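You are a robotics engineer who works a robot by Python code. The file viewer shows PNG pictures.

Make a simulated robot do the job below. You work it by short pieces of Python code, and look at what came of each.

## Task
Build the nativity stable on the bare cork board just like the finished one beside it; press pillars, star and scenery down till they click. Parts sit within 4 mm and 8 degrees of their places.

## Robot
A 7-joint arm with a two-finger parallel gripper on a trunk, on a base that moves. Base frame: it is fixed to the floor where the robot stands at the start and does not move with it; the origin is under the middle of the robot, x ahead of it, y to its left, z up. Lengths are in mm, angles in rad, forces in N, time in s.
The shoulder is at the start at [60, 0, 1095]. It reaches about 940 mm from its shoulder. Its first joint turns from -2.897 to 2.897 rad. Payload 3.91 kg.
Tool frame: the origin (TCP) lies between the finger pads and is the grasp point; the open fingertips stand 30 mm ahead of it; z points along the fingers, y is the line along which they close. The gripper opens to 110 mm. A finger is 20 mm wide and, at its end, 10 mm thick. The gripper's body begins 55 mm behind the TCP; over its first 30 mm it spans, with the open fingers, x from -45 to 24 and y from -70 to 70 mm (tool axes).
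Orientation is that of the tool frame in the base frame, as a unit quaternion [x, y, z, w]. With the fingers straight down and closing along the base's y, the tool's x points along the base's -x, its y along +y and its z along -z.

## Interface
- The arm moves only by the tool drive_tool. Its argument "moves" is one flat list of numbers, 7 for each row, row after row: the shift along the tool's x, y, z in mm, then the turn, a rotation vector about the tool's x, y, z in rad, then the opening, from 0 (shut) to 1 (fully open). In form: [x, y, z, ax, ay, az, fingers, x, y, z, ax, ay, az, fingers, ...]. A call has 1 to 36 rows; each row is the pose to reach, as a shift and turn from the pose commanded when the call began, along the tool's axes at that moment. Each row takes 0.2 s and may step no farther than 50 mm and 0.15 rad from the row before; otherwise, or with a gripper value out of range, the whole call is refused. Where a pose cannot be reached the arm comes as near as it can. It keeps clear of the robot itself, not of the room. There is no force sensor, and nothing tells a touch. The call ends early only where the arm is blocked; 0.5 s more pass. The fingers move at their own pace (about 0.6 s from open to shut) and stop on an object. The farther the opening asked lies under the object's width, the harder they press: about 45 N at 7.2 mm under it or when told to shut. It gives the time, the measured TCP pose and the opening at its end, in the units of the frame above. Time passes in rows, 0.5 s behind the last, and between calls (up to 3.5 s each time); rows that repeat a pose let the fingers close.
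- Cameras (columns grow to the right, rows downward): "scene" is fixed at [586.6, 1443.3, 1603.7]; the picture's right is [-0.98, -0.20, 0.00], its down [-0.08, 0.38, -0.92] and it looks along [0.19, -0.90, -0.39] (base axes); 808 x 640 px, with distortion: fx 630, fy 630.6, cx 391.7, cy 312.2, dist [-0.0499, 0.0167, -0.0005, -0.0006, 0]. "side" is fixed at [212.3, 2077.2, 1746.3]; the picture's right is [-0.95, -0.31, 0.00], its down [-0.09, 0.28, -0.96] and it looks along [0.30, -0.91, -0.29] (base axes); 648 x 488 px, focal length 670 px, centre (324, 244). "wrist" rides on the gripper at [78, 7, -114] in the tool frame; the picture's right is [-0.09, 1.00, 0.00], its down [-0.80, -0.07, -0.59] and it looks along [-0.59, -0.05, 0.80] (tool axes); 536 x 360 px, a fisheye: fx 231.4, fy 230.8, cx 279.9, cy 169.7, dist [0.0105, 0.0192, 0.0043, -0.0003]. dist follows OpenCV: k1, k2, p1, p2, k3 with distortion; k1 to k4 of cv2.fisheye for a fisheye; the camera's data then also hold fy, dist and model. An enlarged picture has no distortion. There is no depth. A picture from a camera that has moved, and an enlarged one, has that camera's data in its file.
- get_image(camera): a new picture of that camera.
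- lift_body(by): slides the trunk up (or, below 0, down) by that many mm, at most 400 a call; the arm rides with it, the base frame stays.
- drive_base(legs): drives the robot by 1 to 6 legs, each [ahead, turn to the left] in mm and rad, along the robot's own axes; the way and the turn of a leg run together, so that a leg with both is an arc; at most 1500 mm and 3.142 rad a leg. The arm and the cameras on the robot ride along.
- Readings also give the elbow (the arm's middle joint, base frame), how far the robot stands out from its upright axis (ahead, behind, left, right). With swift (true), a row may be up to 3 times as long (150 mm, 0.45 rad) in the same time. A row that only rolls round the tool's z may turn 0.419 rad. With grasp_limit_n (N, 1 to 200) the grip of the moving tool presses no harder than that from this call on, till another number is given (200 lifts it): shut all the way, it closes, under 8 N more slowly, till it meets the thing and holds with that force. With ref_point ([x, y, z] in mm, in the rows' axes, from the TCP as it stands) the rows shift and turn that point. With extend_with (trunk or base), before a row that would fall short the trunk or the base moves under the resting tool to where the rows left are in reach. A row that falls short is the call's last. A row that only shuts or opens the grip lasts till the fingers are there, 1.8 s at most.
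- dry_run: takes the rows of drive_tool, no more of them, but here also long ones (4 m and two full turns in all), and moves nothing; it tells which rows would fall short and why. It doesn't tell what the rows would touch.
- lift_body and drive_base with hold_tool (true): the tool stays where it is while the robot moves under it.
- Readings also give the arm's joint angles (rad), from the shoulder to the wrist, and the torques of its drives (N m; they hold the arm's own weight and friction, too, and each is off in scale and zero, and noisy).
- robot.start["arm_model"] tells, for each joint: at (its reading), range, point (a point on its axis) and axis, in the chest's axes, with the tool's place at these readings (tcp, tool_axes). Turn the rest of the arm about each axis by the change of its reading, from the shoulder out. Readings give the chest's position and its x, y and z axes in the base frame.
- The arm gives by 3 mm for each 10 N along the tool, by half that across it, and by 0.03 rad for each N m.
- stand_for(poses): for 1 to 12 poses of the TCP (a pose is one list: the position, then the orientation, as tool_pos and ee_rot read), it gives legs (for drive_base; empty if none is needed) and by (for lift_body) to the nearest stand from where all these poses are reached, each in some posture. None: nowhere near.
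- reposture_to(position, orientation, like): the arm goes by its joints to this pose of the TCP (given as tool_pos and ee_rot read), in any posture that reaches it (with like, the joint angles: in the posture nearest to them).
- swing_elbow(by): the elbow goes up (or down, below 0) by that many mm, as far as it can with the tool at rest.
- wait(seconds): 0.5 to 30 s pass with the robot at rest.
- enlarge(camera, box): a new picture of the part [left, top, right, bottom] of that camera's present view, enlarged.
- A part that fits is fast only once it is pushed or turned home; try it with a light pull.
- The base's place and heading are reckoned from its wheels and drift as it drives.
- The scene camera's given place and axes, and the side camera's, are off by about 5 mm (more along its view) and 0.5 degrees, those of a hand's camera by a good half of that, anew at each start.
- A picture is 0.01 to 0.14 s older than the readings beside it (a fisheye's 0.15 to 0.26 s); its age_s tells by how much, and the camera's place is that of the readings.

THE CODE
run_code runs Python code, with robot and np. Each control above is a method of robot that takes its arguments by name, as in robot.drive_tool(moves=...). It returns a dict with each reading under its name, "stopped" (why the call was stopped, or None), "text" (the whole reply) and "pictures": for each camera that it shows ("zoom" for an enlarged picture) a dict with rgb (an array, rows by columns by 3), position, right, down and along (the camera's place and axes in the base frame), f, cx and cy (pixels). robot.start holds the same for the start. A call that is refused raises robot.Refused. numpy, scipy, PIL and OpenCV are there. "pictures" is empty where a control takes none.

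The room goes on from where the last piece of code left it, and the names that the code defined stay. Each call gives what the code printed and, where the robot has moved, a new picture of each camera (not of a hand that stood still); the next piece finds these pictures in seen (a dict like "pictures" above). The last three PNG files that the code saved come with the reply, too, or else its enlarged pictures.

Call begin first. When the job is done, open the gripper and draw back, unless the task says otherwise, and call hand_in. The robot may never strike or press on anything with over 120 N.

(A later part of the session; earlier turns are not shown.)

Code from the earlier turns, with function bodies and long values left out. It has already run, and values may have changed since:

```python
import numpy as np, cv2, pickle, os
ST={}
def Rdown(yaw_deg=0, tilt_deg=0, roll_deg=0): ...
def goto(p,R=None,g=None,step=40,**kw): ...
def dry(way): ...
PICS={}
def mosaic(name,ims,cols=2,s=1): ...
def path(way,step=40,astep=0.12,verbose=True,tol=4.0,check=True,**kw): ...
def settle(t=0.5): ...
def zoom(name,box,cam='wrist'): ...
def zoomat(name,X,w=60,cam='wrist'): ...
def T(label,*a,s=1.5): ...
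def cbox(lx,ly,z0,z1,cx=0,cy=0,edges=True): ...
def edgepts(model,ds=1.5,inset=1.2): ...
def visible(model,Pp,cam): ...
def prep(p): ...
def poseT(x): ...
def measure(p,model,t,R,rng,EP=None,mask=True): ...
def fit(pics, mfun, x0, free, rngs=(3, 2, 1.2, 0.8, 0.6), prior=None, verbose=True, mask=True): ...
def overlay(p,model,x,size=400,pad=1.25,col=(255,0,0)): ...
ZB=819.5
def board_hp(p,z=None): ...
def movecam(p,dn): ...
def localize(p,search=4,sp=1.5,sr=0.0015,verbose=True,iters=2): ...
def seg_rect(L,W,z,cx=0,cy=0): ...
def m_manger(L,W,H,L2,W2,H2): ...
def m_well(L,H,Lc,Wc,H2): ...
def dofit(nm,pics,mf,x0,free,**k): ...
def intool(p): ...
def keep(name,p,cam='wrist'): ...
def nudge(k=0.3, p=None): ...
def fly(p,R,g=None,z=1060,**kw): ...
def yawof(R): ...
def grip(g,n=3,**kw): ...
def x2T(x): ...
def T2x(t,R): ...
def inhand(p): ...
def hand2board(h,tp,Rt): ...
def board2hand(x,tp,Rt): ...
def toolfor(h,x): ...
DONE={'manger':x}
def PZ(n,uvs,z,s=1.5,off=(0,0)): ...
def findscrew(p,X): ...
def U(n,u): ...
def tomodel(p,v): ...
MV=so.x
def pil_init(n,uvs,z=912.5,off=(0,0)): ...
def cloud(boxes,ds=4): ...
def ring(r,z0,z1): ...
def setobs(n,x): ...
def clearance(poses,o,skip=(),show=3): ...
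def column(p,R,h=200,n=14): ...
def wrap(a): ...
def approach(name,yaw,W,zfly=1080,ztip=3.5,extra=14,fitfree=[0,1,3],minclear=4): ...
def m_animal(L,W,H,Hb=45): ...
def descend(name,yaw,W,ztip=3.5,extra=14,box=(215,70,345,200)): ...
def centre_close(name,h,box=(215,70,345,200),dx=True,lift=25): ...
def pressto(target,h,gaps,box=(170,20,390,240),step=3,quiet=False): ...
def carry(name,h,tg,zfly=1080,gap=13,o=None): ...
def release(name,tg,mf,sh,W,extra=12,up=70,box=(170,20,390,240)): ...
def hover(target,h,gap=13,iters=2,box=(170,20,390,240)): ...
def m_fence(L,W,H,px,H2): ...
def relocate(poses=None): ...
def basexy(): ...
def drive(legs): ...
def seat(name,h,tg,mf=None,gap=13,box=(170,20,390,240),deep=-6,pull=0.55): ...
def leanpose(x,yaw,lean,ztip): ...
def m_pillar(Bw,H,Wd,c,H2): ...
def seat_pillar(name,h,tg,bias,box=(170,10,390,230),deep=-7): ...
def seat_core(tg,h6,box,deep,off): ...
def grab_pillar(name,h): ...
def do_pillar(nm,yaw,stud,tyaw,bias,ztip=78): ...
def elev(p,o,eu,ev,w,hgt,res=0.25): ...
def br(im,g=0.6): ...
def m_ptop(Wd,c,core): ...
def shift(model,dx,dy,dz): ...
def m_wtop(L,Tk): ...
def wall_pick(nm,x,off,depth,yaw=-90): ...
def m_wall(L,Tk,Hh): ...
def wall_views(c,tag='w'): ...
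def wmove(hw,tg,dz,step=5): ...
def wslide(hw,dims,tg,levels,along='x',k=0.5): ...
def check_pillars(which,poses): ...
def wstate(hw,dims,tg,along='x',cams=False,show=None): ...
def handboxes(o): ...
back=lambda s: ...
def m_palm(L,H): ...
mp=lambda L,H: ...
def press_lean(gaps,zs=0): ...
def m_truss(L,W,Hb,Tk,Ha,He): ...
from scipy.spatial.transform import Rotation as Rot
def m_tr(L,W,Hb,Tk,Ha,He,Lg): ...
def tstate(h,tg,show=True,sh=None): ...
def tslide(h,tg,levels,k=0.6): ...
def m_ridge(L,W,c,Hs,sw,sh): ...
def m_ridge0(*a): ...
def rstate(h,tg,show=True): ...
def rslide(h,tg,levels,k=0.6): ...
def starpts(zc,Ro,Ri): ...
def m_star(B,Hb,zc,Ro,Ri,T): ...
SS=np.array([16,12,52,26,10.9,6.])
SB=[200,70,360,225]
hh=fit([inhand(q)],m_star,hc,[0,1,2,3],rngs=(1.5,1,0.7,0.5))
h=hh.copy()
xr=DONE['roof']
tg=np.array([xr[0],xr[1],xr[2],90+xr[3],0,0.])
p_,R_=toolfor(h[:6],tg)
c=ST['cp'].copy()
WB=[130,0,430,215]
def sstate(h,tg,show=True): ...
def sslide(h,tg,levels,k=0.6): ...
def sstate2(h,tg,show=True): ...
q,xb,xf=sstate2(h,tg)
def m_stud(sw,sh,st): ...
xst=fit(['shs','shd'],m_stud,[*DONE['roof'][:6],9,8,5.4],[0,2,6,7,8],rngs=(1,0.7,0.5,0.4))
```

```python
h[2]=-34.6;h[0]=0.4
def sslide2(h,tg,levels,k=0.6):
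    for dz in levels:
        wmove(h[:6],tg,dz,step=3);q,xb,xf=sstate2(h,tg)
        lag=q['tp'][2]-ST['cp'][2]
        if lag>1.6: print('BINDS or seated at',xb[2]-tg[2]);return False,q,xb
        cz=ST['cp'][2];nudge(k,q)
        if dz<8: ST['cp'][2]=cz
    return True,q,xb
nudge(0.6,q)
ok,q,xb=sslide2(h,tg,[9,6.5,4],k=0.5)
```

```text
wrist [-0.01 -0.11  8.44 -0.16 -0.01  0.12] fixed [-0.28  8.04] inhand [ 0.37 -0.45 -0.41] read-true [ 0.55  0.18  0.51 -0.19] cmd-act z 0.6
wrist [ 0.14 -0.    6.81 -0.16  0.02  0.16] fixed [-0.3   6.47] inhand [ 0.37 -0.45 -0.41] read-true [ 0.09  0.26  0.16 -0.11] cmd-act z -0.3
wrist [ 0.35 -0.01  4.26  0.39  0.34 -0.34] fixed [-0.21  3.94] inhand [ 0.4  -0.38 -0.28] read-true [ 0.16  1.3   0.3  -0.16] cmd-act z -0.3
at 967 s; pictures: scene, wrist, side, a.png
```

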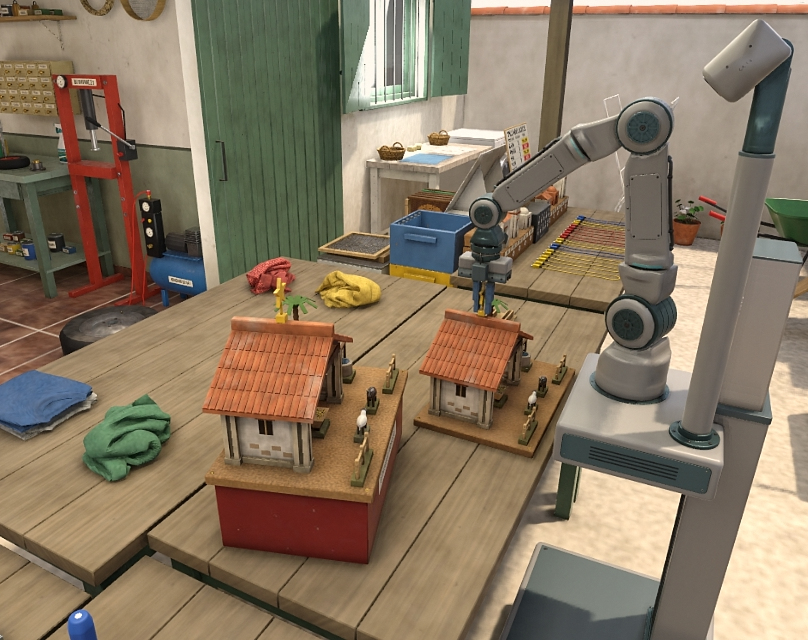

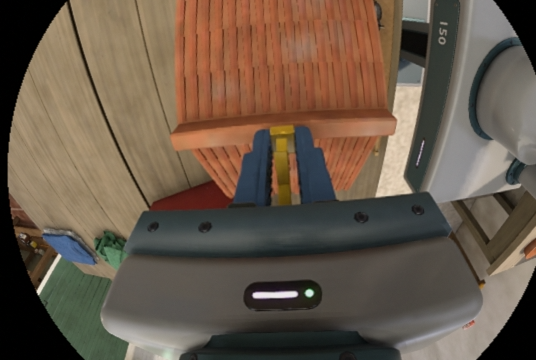

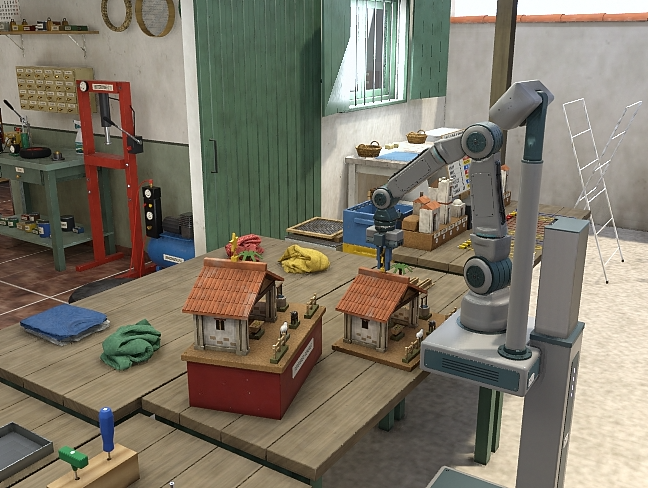

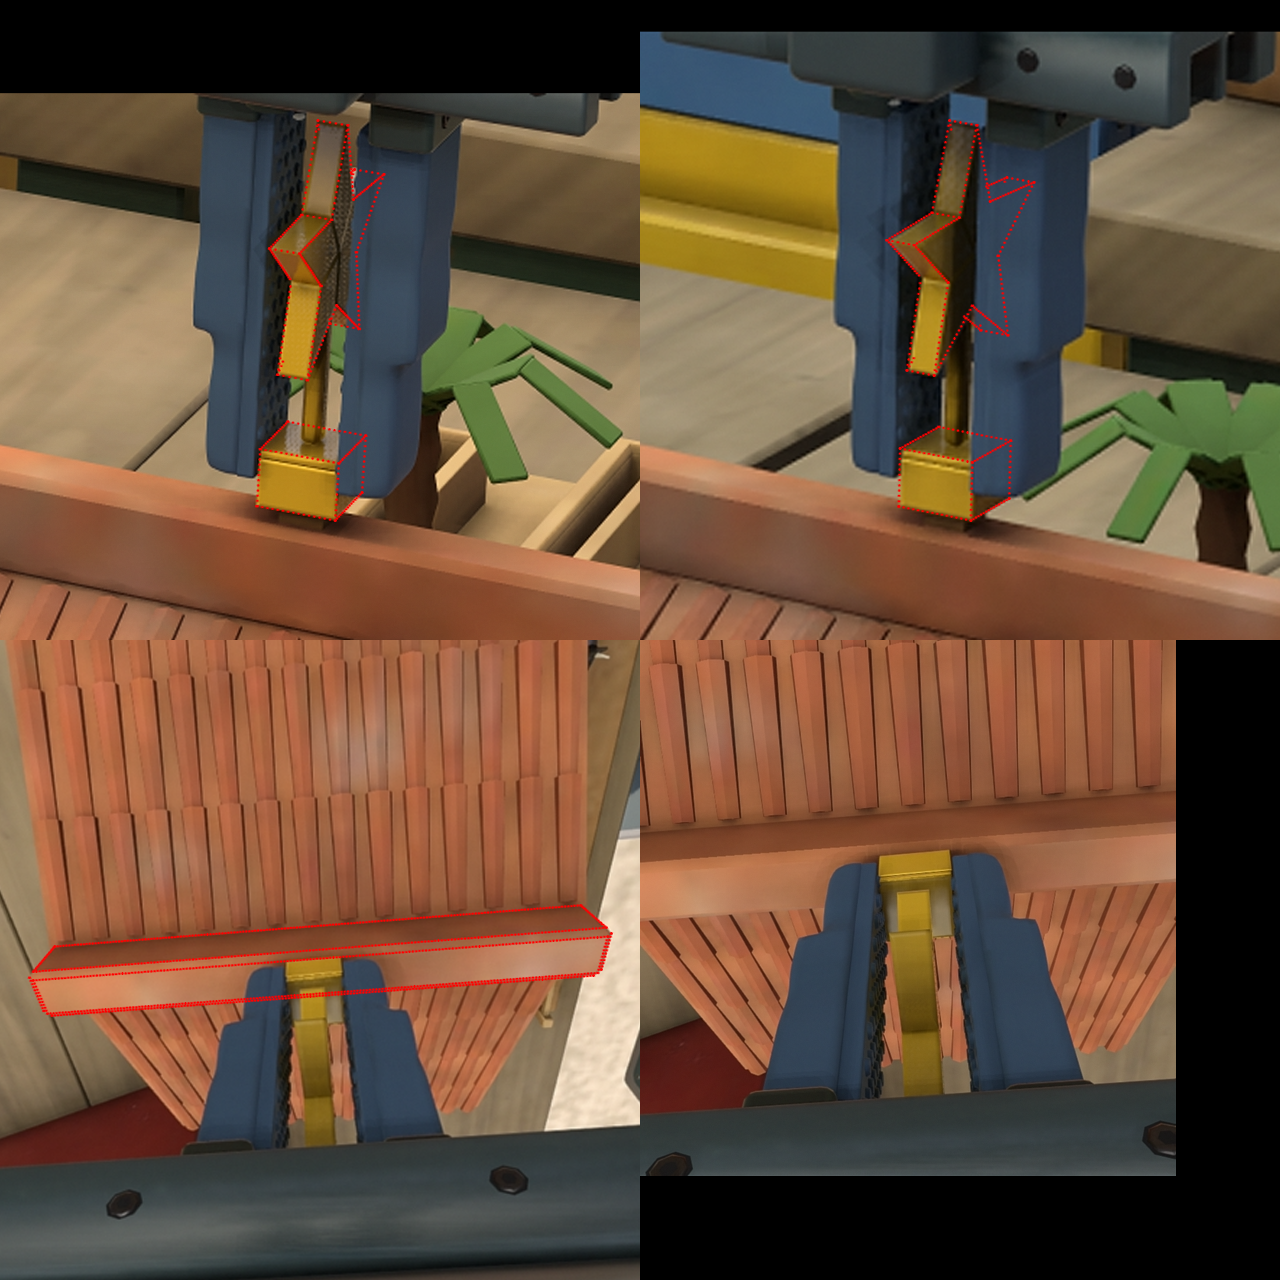

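```python
LOG=[]
for dz in [-2,-7,-2,-0.9]:
    wmove(h[:6],tg,dz,step=3);q,xb,xf=sstate2(h,tg);LOG.append((dz,PICS['wa'],PICS['sh'],PICS['shs'],xb,xf));print('   dz',dz,ST['r']['joint torques'],ST['o'])
```

```text
wrist [ 0.21 -0.01  0.21 -0.17  0.03 -0.16] fixed [-0.33 -0.24] inhand [ 0.45 -0.44 -0.38] read-true [ 0.2   0.84 -0.06 -0.12] cmd-act z -2.2
   dz -2 [-0.09, -6.4, 0.45, -5.29, -0.03, 0.08, -0.02] 15.3
wrist [ 0.25  0.01  0.19 -0.18 -0.09 -0.29] fixed [-0.09 -0.39] inhand [ 0.42 -0.5  -0.5 ] read-true [ 0.31  0.96 -0.1  -0.11] cmd-act z -7.2
   dz -7 [0.0, -2.78, 0.38, -1.64, 0.0, -0.17, -0.05] 15.3
wrist [ 0.23  0.03  0.19 -0.21 -0.13 -0.3 ] fixed [-0.29 -0.35] inhand [ 0.44 -0.55 -0.58] read-true [ 0.12  0.69  0.02 -0.01] cmd-act z -2.2
   dz -2 [0.24, -6.23, 0.09, -4.85, -0.18, 0.28, -0.02] 15.3
wrist [ 0.22  0.03  0.18 -0.24 -0.11 -0.21] fixed [-0.2  -0.33] inhand [ 0.42 -0.56 -0.64] read-true [ 0.24  0.62 -0.04  0.02] cmd-act z -1.1
   dz -0.9 [0.04, -7.12, 0.35, -6.13, -0.05, 0.08, -0.02] 15.3
at 971 s; pictures: scene, wrist, side, a.png
```

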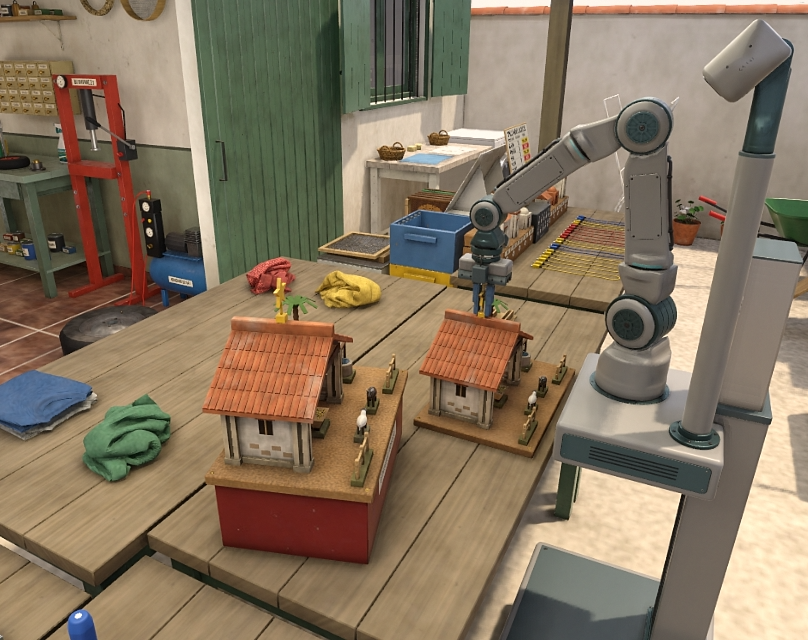

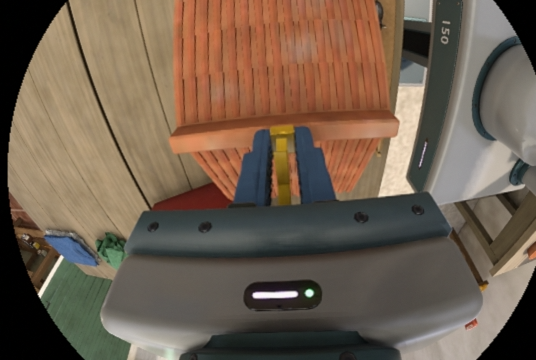

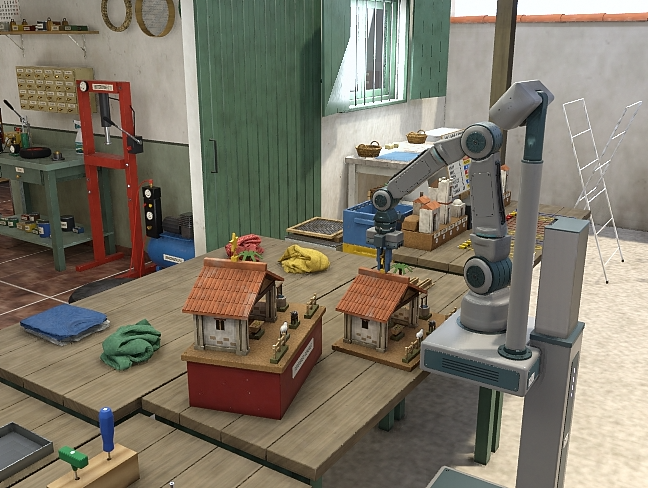

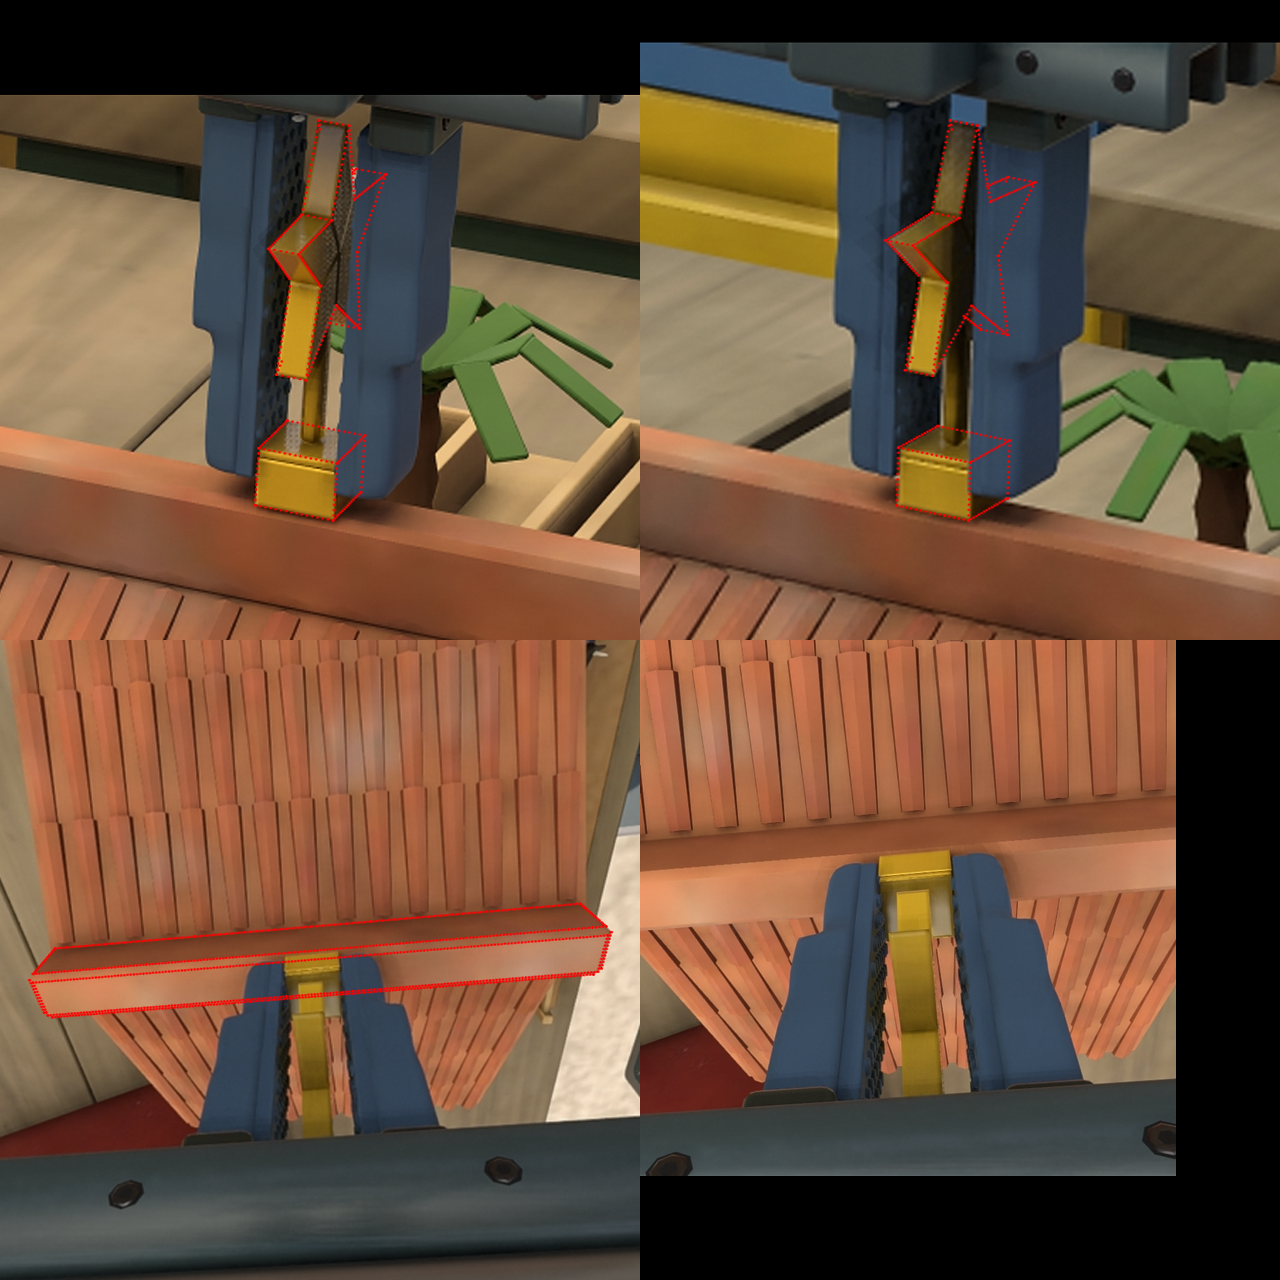

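```python
wmove(h[:6],tg,-0.4,step=3)
grip(34/110,3,tol=None,verbose=False);settle()
zoomat('shs',[0,0,1060],24,'scene')
path([(ST['cp']+[0,0,20],ST['cR'],34/110,10),(ST['cp']+[0,0,110],ST['cR'],34/110,20)],tol=6);settle()
q=zoom('sf0',[170,20,390,215])
zoomat('fs',[0,0,1070],26,'scene');zoomat('fd',[0,0,1070],22,'side');zoomat('fs2',[0,0,1040],50,'scene');zoomat('fd2',[0,0,1040],45,'side')
xr_=fit([q],m_ridge0,DONE['roof'],[0,1,2,3],rngs=(2,1.2,0.8,0.5))
xs_=fit([q],m_star,[*xr_[:3],xr_[3]+90,0,0,*SS],[0,1,2,3],rngs=(1.5,1,0.7,0.5));print('star rel ridge (wrist)',(xs_[:4]-xr_[:4]).round(2))
xr2=fit(['fs2','fd2'],m_ridge0,DONE['roof'],[0,2,5],rngs=(1.2,0.8,0.5))
xs2=fit(['fs','fd'],m_star,[*tg,*SS],[0,2,3,4,5],rngs=(1.2,0.8,0.5));DONE['star']=xs2
mosaic('a',[overlay(PICS['fs'],m_star,xs2,600,1.4),overlay(PICS['fd'],m_star,xs2,600,1.4),overlay(q,m_star,xs_,600,1.6)],2,1)
```

```text
t 975.1 p [  -2.13    -0.168 1179.407] err [-1.429  0.284  1.692] rerr(deg) [ 0.18 -0.14 -0.33] open 34.1 q [0.346, -0.11, 0.323, 2.049, 0.04, 1.194, -1.593]
fit [   0.03    0.76 1032.33   -0.03    0.     -0.26  180.59   16.19    2.     20.5     9.4     8.03] n [496] med 0.13
fit [   0.04    0.02 1033.93   89.8     0.      0.     16.     12.     52.     26.     10.9     6.  ] n [214] med 0.14
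star rel ridge (wrist) [ 0.01 -0.73  1.6  89.83]
fit [  -0.44   -0.05 1033.25   -0.07    0.     -0.09  180.59   16.19    2.     20.5     9.4     8.03] n [521, 522] med 0.07
fit [  -0.6    -0.05 1033.23   90.97    0.15   -0.3    16.     12.     52.     26.     10.9     6.  ] n [278, 264] med 0.1
at 976 s; pictures: scene, wrist, side, a.png
```

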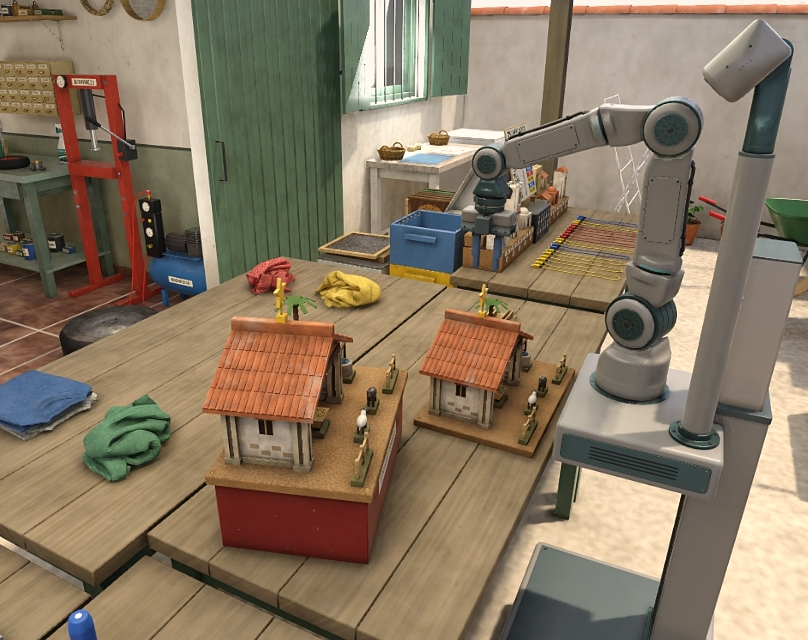

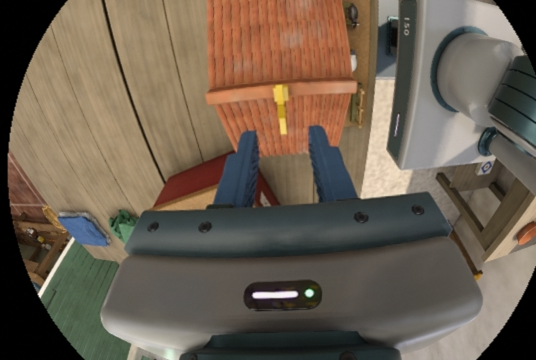

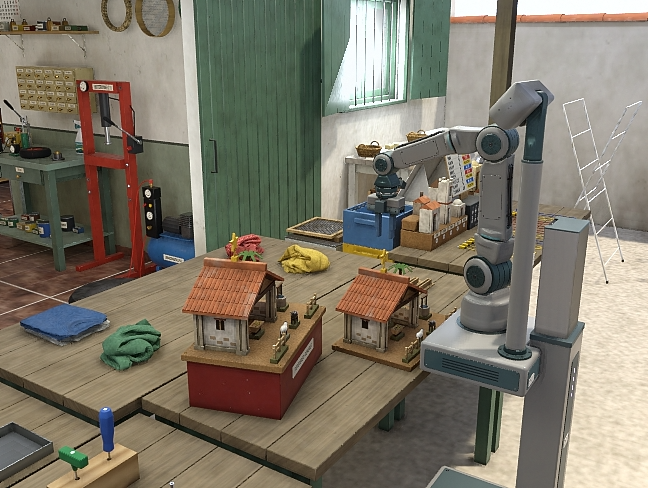

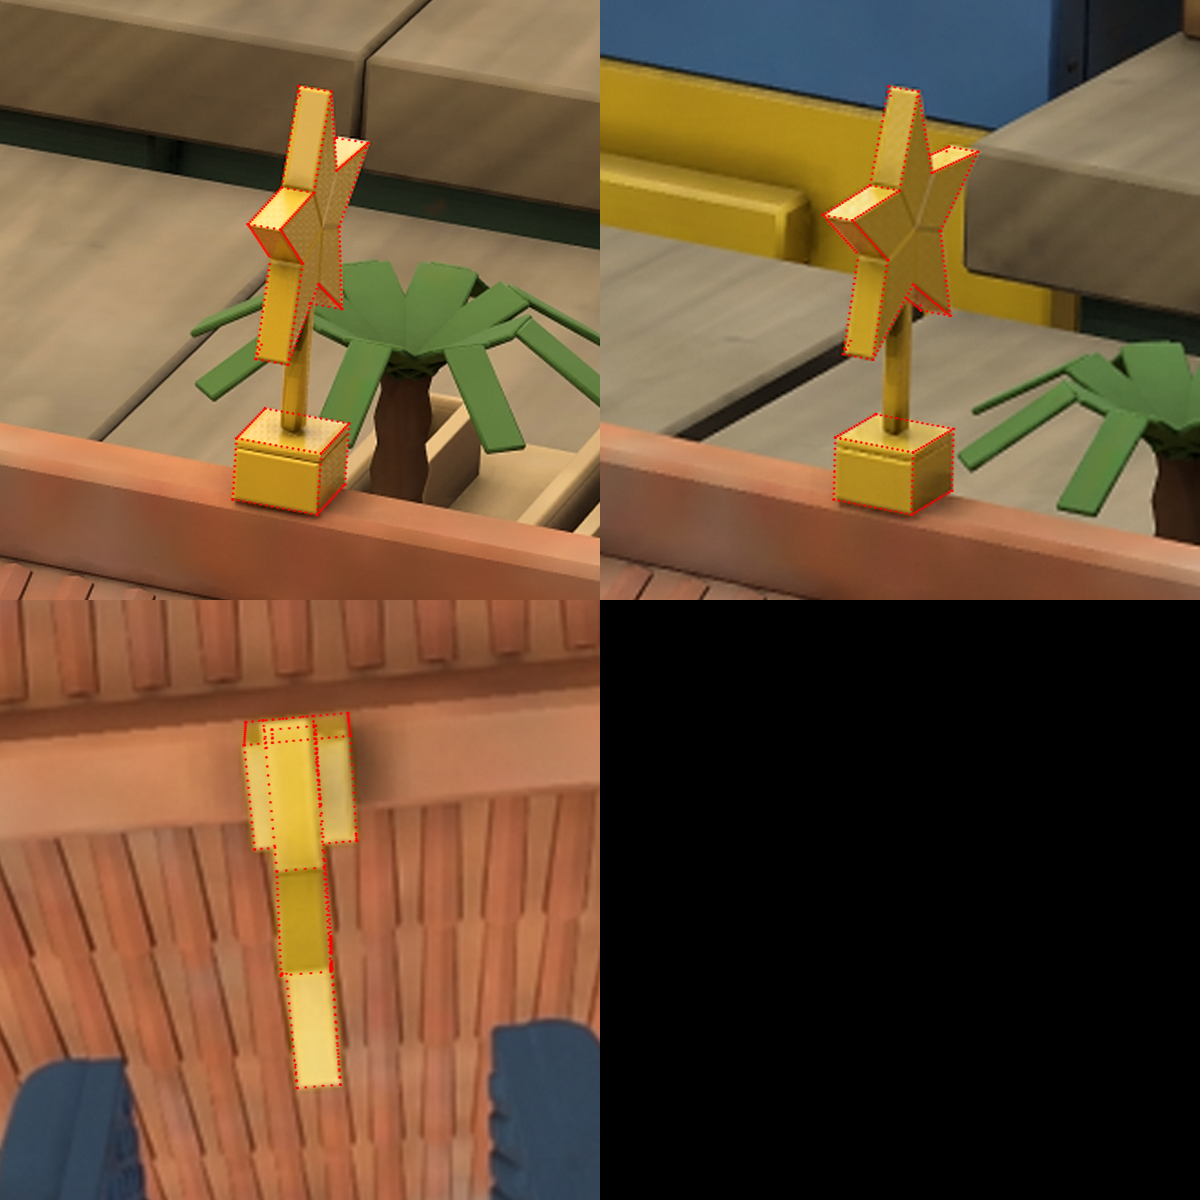

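```python
print((Rdown(0,30)).apply([0,0,1]))
way=[([0,0,1200],Rdown(90),1),([-60,170,1200],Rdown(20),1),([-130,270,1150],Rdown(-55),1)]
path(way,tol=8);settle()
R=Rdown(-58,22);d=R.apply([0,0,1]);print(d)
p=np.array([-135,265,1030.]);clearance([(p,R)],110)
print(dry([(p,R,1)])['text'])
```

```text
[ 0.5    0.    -0.866]
t 980.6 p [-131.166  272.308 1150.307] err [-1.166  2.308  0.307] rerr(deg) [-0.4  -0.1  -0.34] open 109.9 q [0.618, -0.321, 1.307, 2.079, 0.332, 1.171, 1.527]
[ 0.199 -0.318 -0.927]
clear [('roof', (125.7, 'tip-1')), ('model', (136.6, 'tip+1')), ('truss2', (152.1, 'tip-1'))]
every row is in reach
every row is in reach
at 981 s; pictures: scene, wrist, side
```

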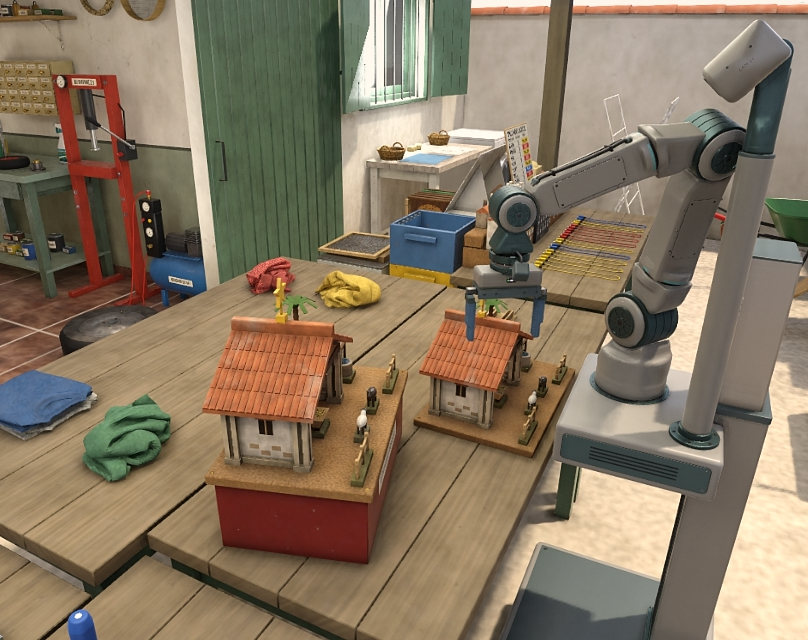

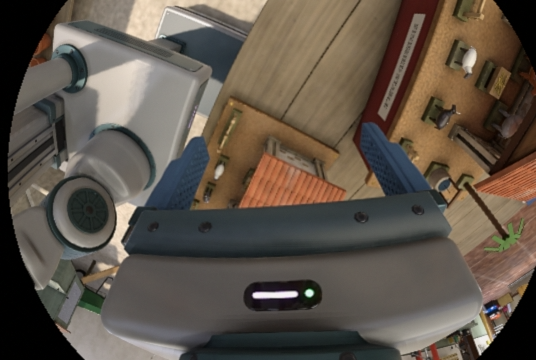

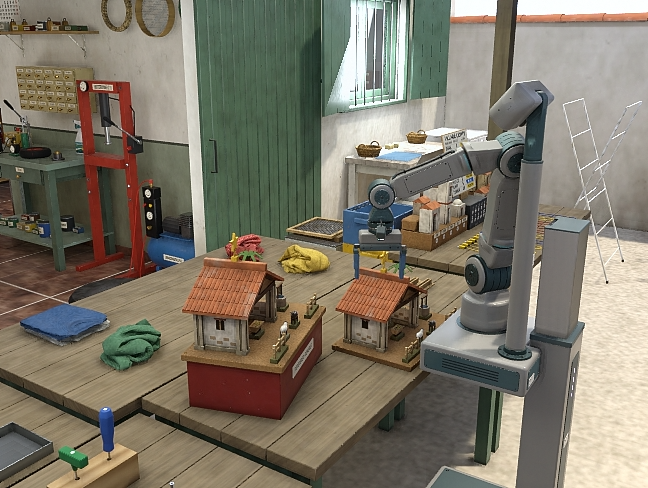

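```python
path([([-40,200,1240],Rdown(-20),1),([40,0,1260],Rdown(0),1)],tol=8);settle()
drive([[-250,0]])
print(ST['r']['joint angles'],ST['r']['stands out'])
R=Rdown(0,18);p=np.array([-235,0,985.])
way=[([-235,0,1150],Rdown(0,10),1),(p,R,1)]
clearance([(p,R),(np.array([-235,0,1150.]),R)],110);print(dry(way)['text'])
```

```text
t 983.9 p [  40.335   -0.918 1261.007] err [ 0.335 -0.918  1.007] rerr(deg) [ 0.37 -0.18  0.06] open 109.9 q [0.62, -0.038, 0.599, 1.737, 0.028, 1.431, -0.012]
base (array([-650.37 ,  -13.197]), np.float64(0.9097196524481794)) tool [-212.679   -4.536 1261.507]
[0.62, -0.038, 0.6, 1.738, 0.026, 1.431, -0.007] [484.0, 252.0, 258.0, 258.0]
clear [('goat', (106.4, 'tip-1')), ('fence1', (108.8, 'tip+1')), ('sheep', (114.1, 'tip+1'))]
every row is in reach
every row is in reach
at 987 s; pictures: scene, wrist, side
```

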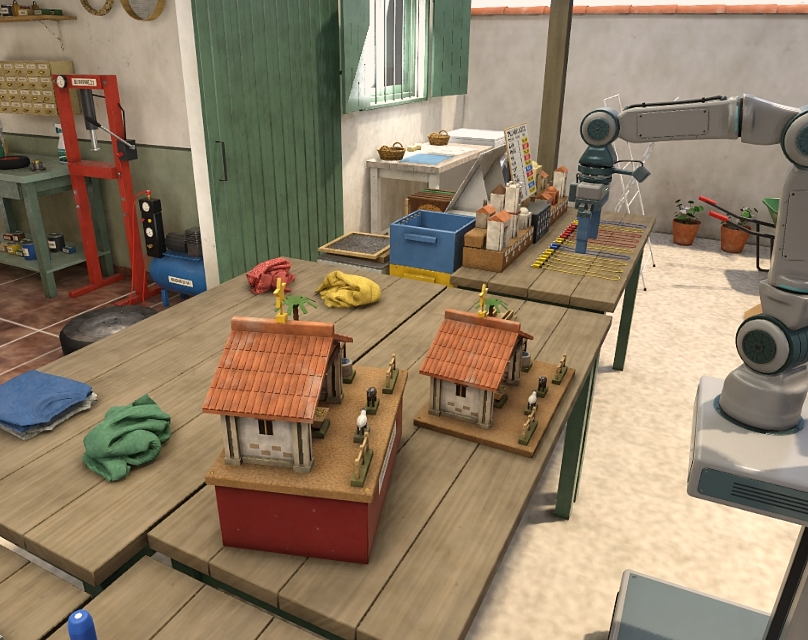

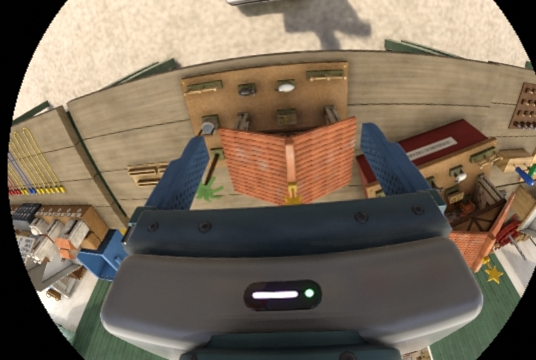

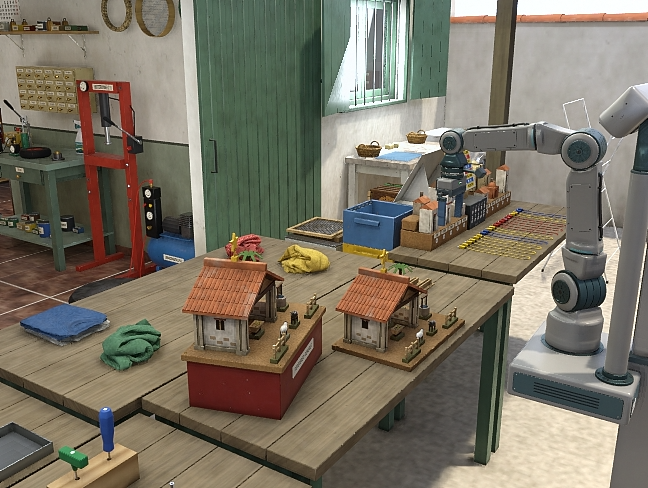

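```python
path(way,tol=8,step=30);settle()
q=zoom('fin',[180,30,380,215]);q=localize('fin',search=9,sp=8,sr=0.004,iters=3)
# same elevation plane for both
ims=[]
for P_ in [PICS['fin'],PICS['Mm1a']]:
    ims.append(np.rot90(P_['rgb'],2))
mosaic('a',ims,2,1.4)
zoomat('e1',[-30,0,920],105,'scene');zoomat('e2',[-30,0,920],85,'side');zoomat('e3',[MV[0]-30,MV[1]-10,1060],140,'scene');zoomat('e4',[MV[0]-30,MV[1]-10,1060],105,'side')
mosaic('b',['e1','e2','e3','e4'],2,1)
```

```text
t 989.4 p [-235.751    0.729  984.407] err [-0.751  0.729 -0.593] rerr(deg) [0.27 0.16 0.03] open 109.9 q [0.442, 0.154, 0.487, 2.492, -0.386, 0.215, 0.412]
loc n 204 d [ 1.28 -0.79  0.27] [-0.03  0.04  0.01] med px 0.08
at 990 s; pictures: scene, wrist, side, a.png, b.png
```

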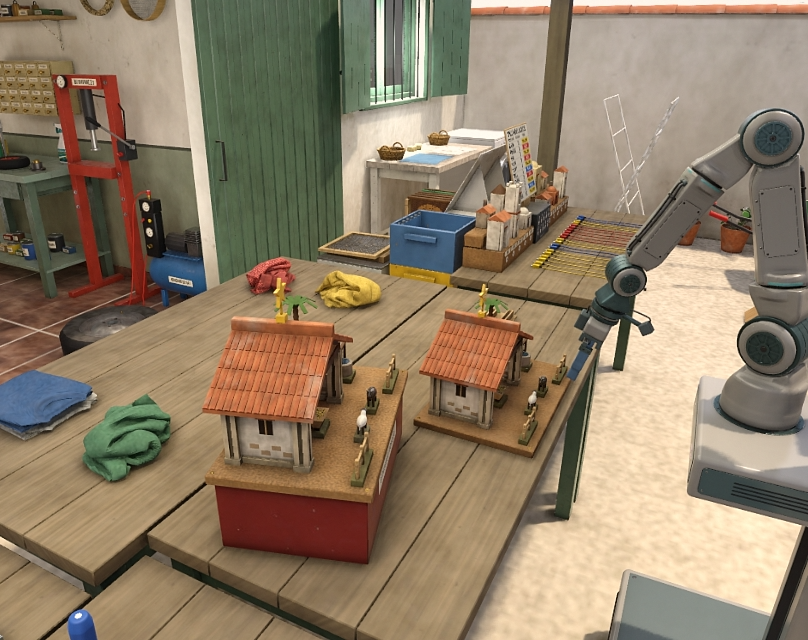

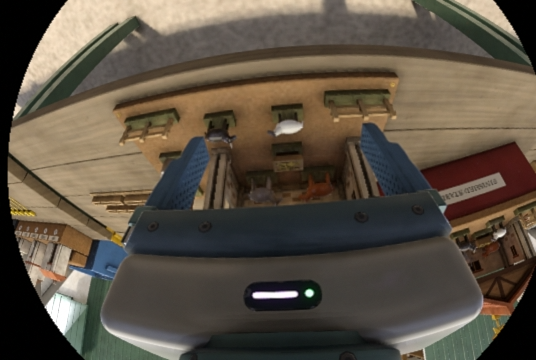

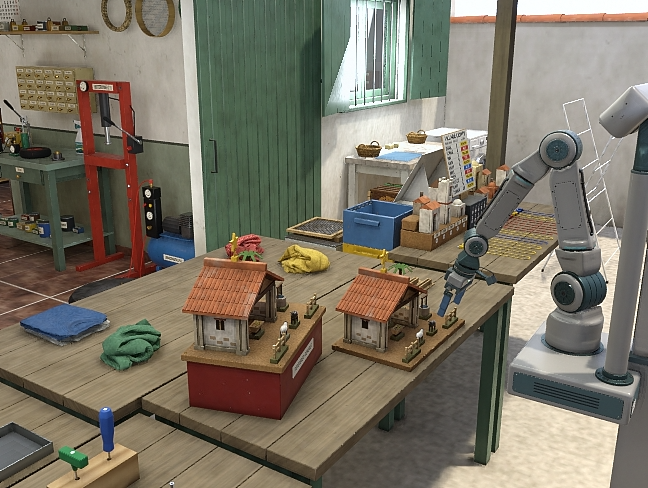

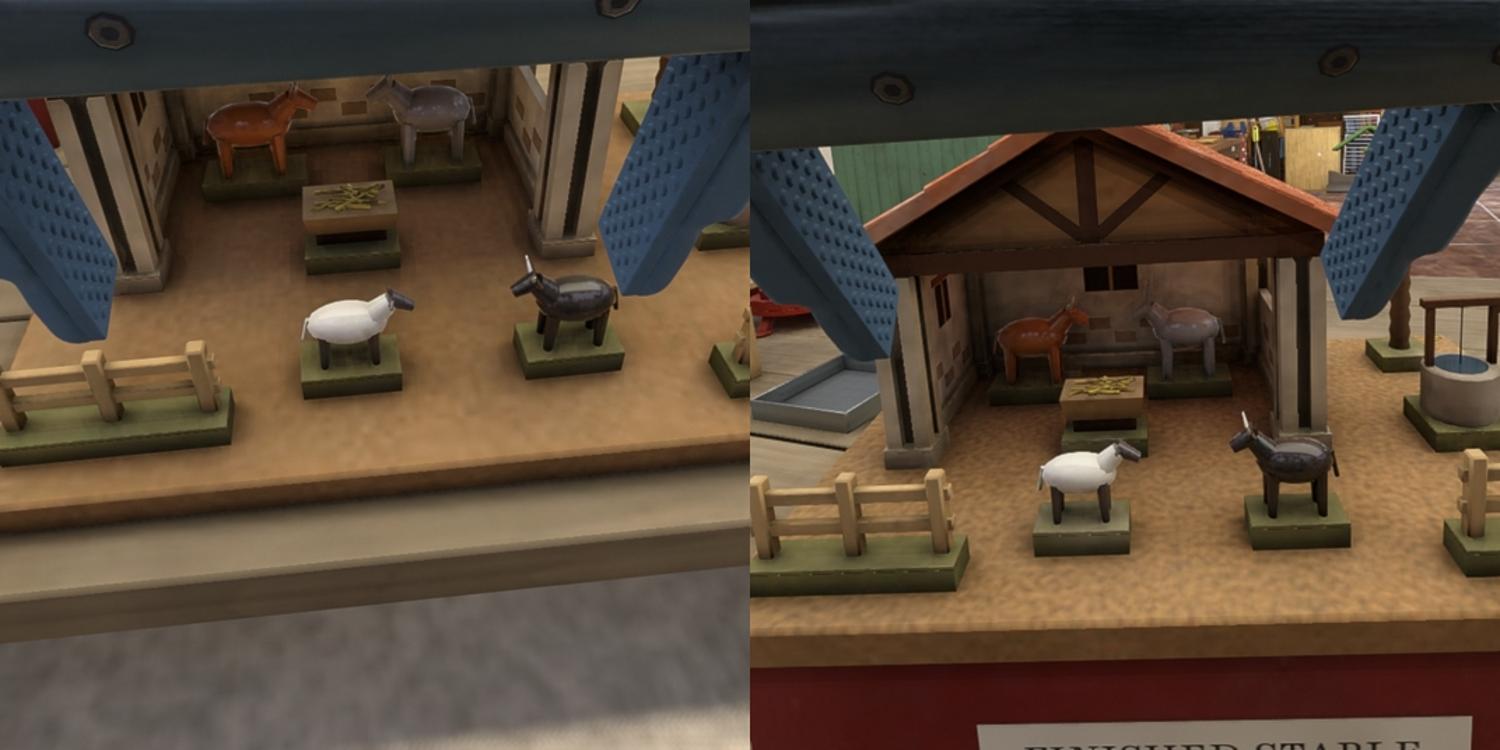

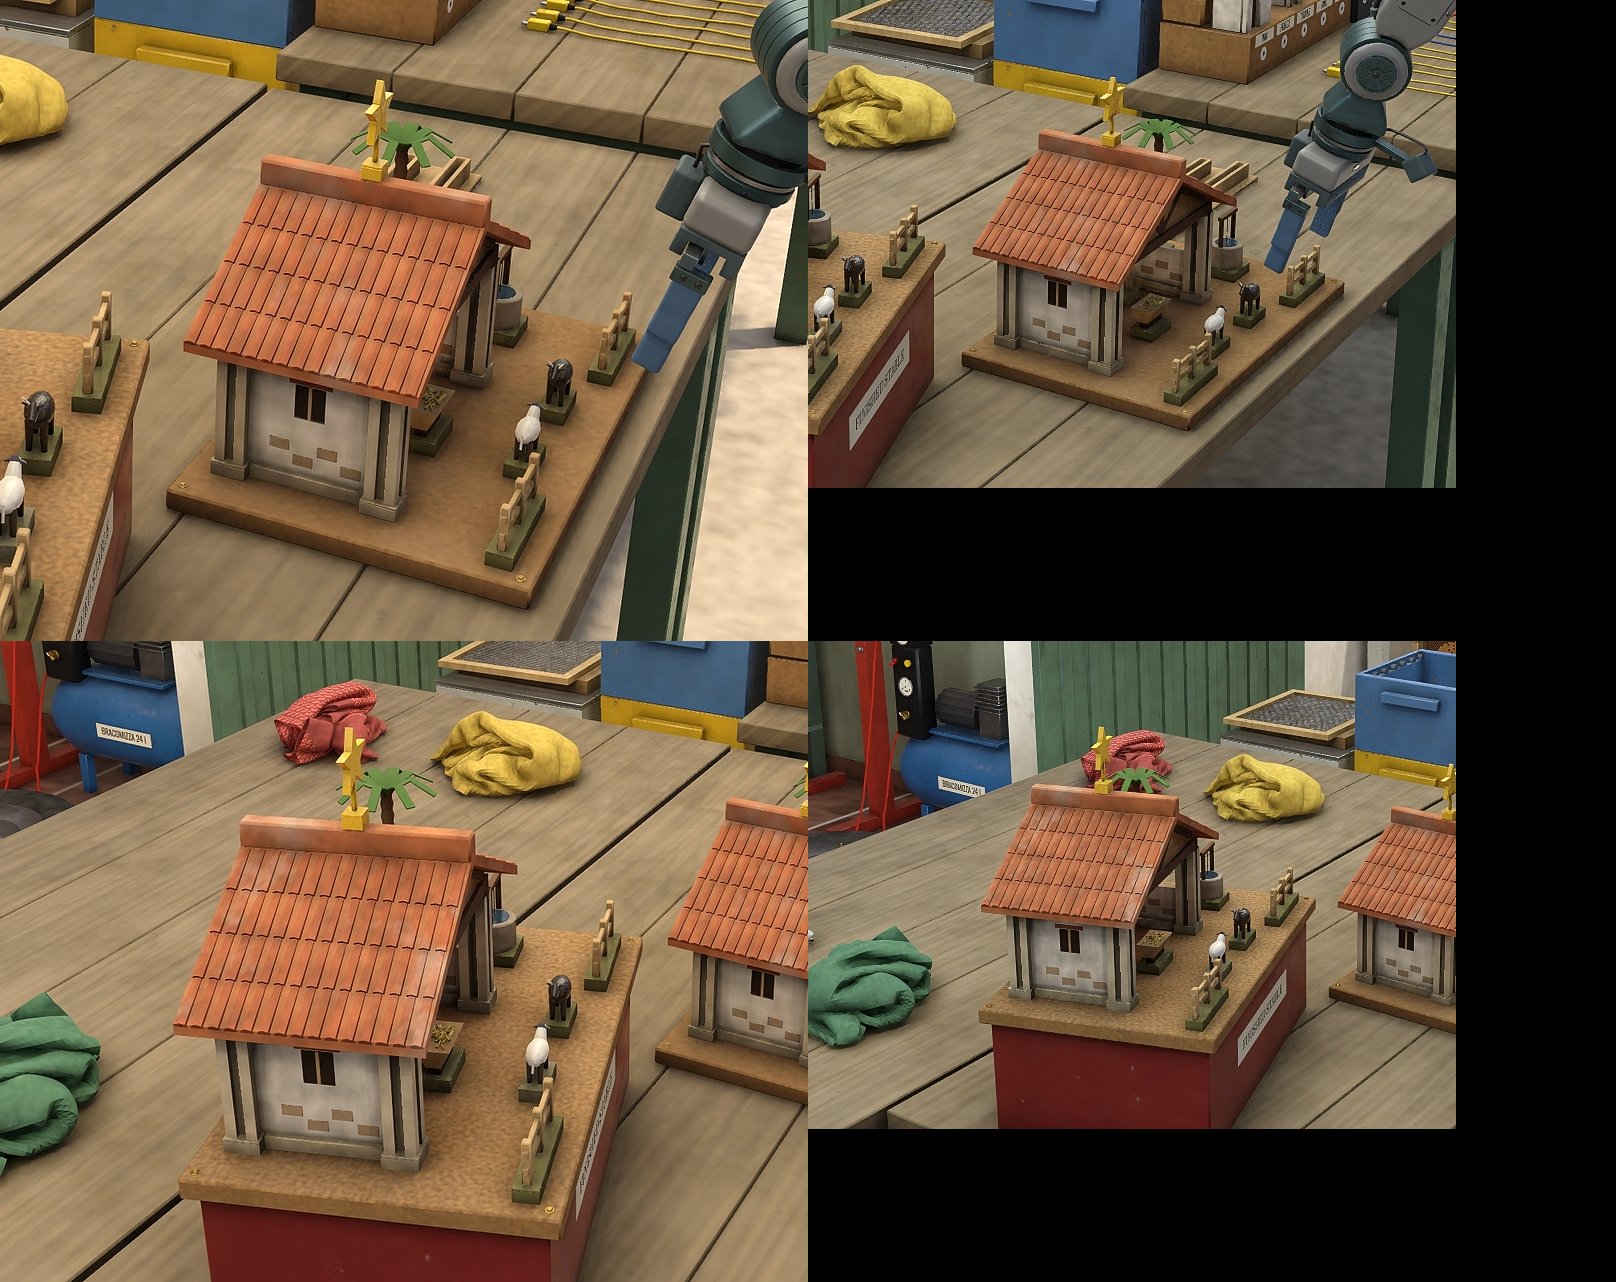

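```python
zoomat('e5',[0,113,870],42,'scene');Pm=Rot.from_euler('z',MV[3],degrees=True).apply([0,113,870])+MV[:3];zoomat('e6',Pm,55,'scene')
A=elev(PICS['e5'],[0,113,ZB],[-1,0,0],[0,0,1],150,115,0.3);B=elev(tomodel(PICS['e6'],MV),[0,113,ZB],[-1,0,0],[0,0,1],150,115,0.3)
# inner faces, drawn in the same X direction
C=elev(PICS['pl'],[0,107,ZB],[-1,0,0],[0,0,1],150,115,0.3);D=elev(PICS['Mm1b'],[0,107,ZB],[-1,0,0],[0,0,1],150,115,0.3);E=elev(PICS['Mm3a'],[0,107,ZB],[-1,0,0],[0,0,1],150,115,0.3)
G=elev(PICS['fin'],[0,107,ZB],[-1,0,0],[0,0,1],150,115,0.3)
br=lambda I,k:np.clip(I.astype(float)*k,0,255).astype(np.uint8)
mosaic('a',[A,B,br(C,1.3),br(D,1.8),br(G,1.5),br(E,1.8)],2,1)
A=elev(PICS['fin'],[57,0,ZB],[0,-1,0],[0,0,1],240,115,0.3);B=elev(PICS['Mm1a'],[57,0,ZB],[0,-1,0],[0,0,1],240,115,0.3)
C=elev(PICS['fin'],[0,-107,ZB],[-1,0,0],[0,0,1],150,115,0.3);D=elev(PICS['Mm1c'],[0,-107,ZB],[-1,0,0],[0,0,1],150,115,0.3)
mosaic('b',[br(A,1.5),br(B,2),br(C,1.5),br(D,2)],2,1)
```

```text
at 990 s; pictures: a.png, b.png
```

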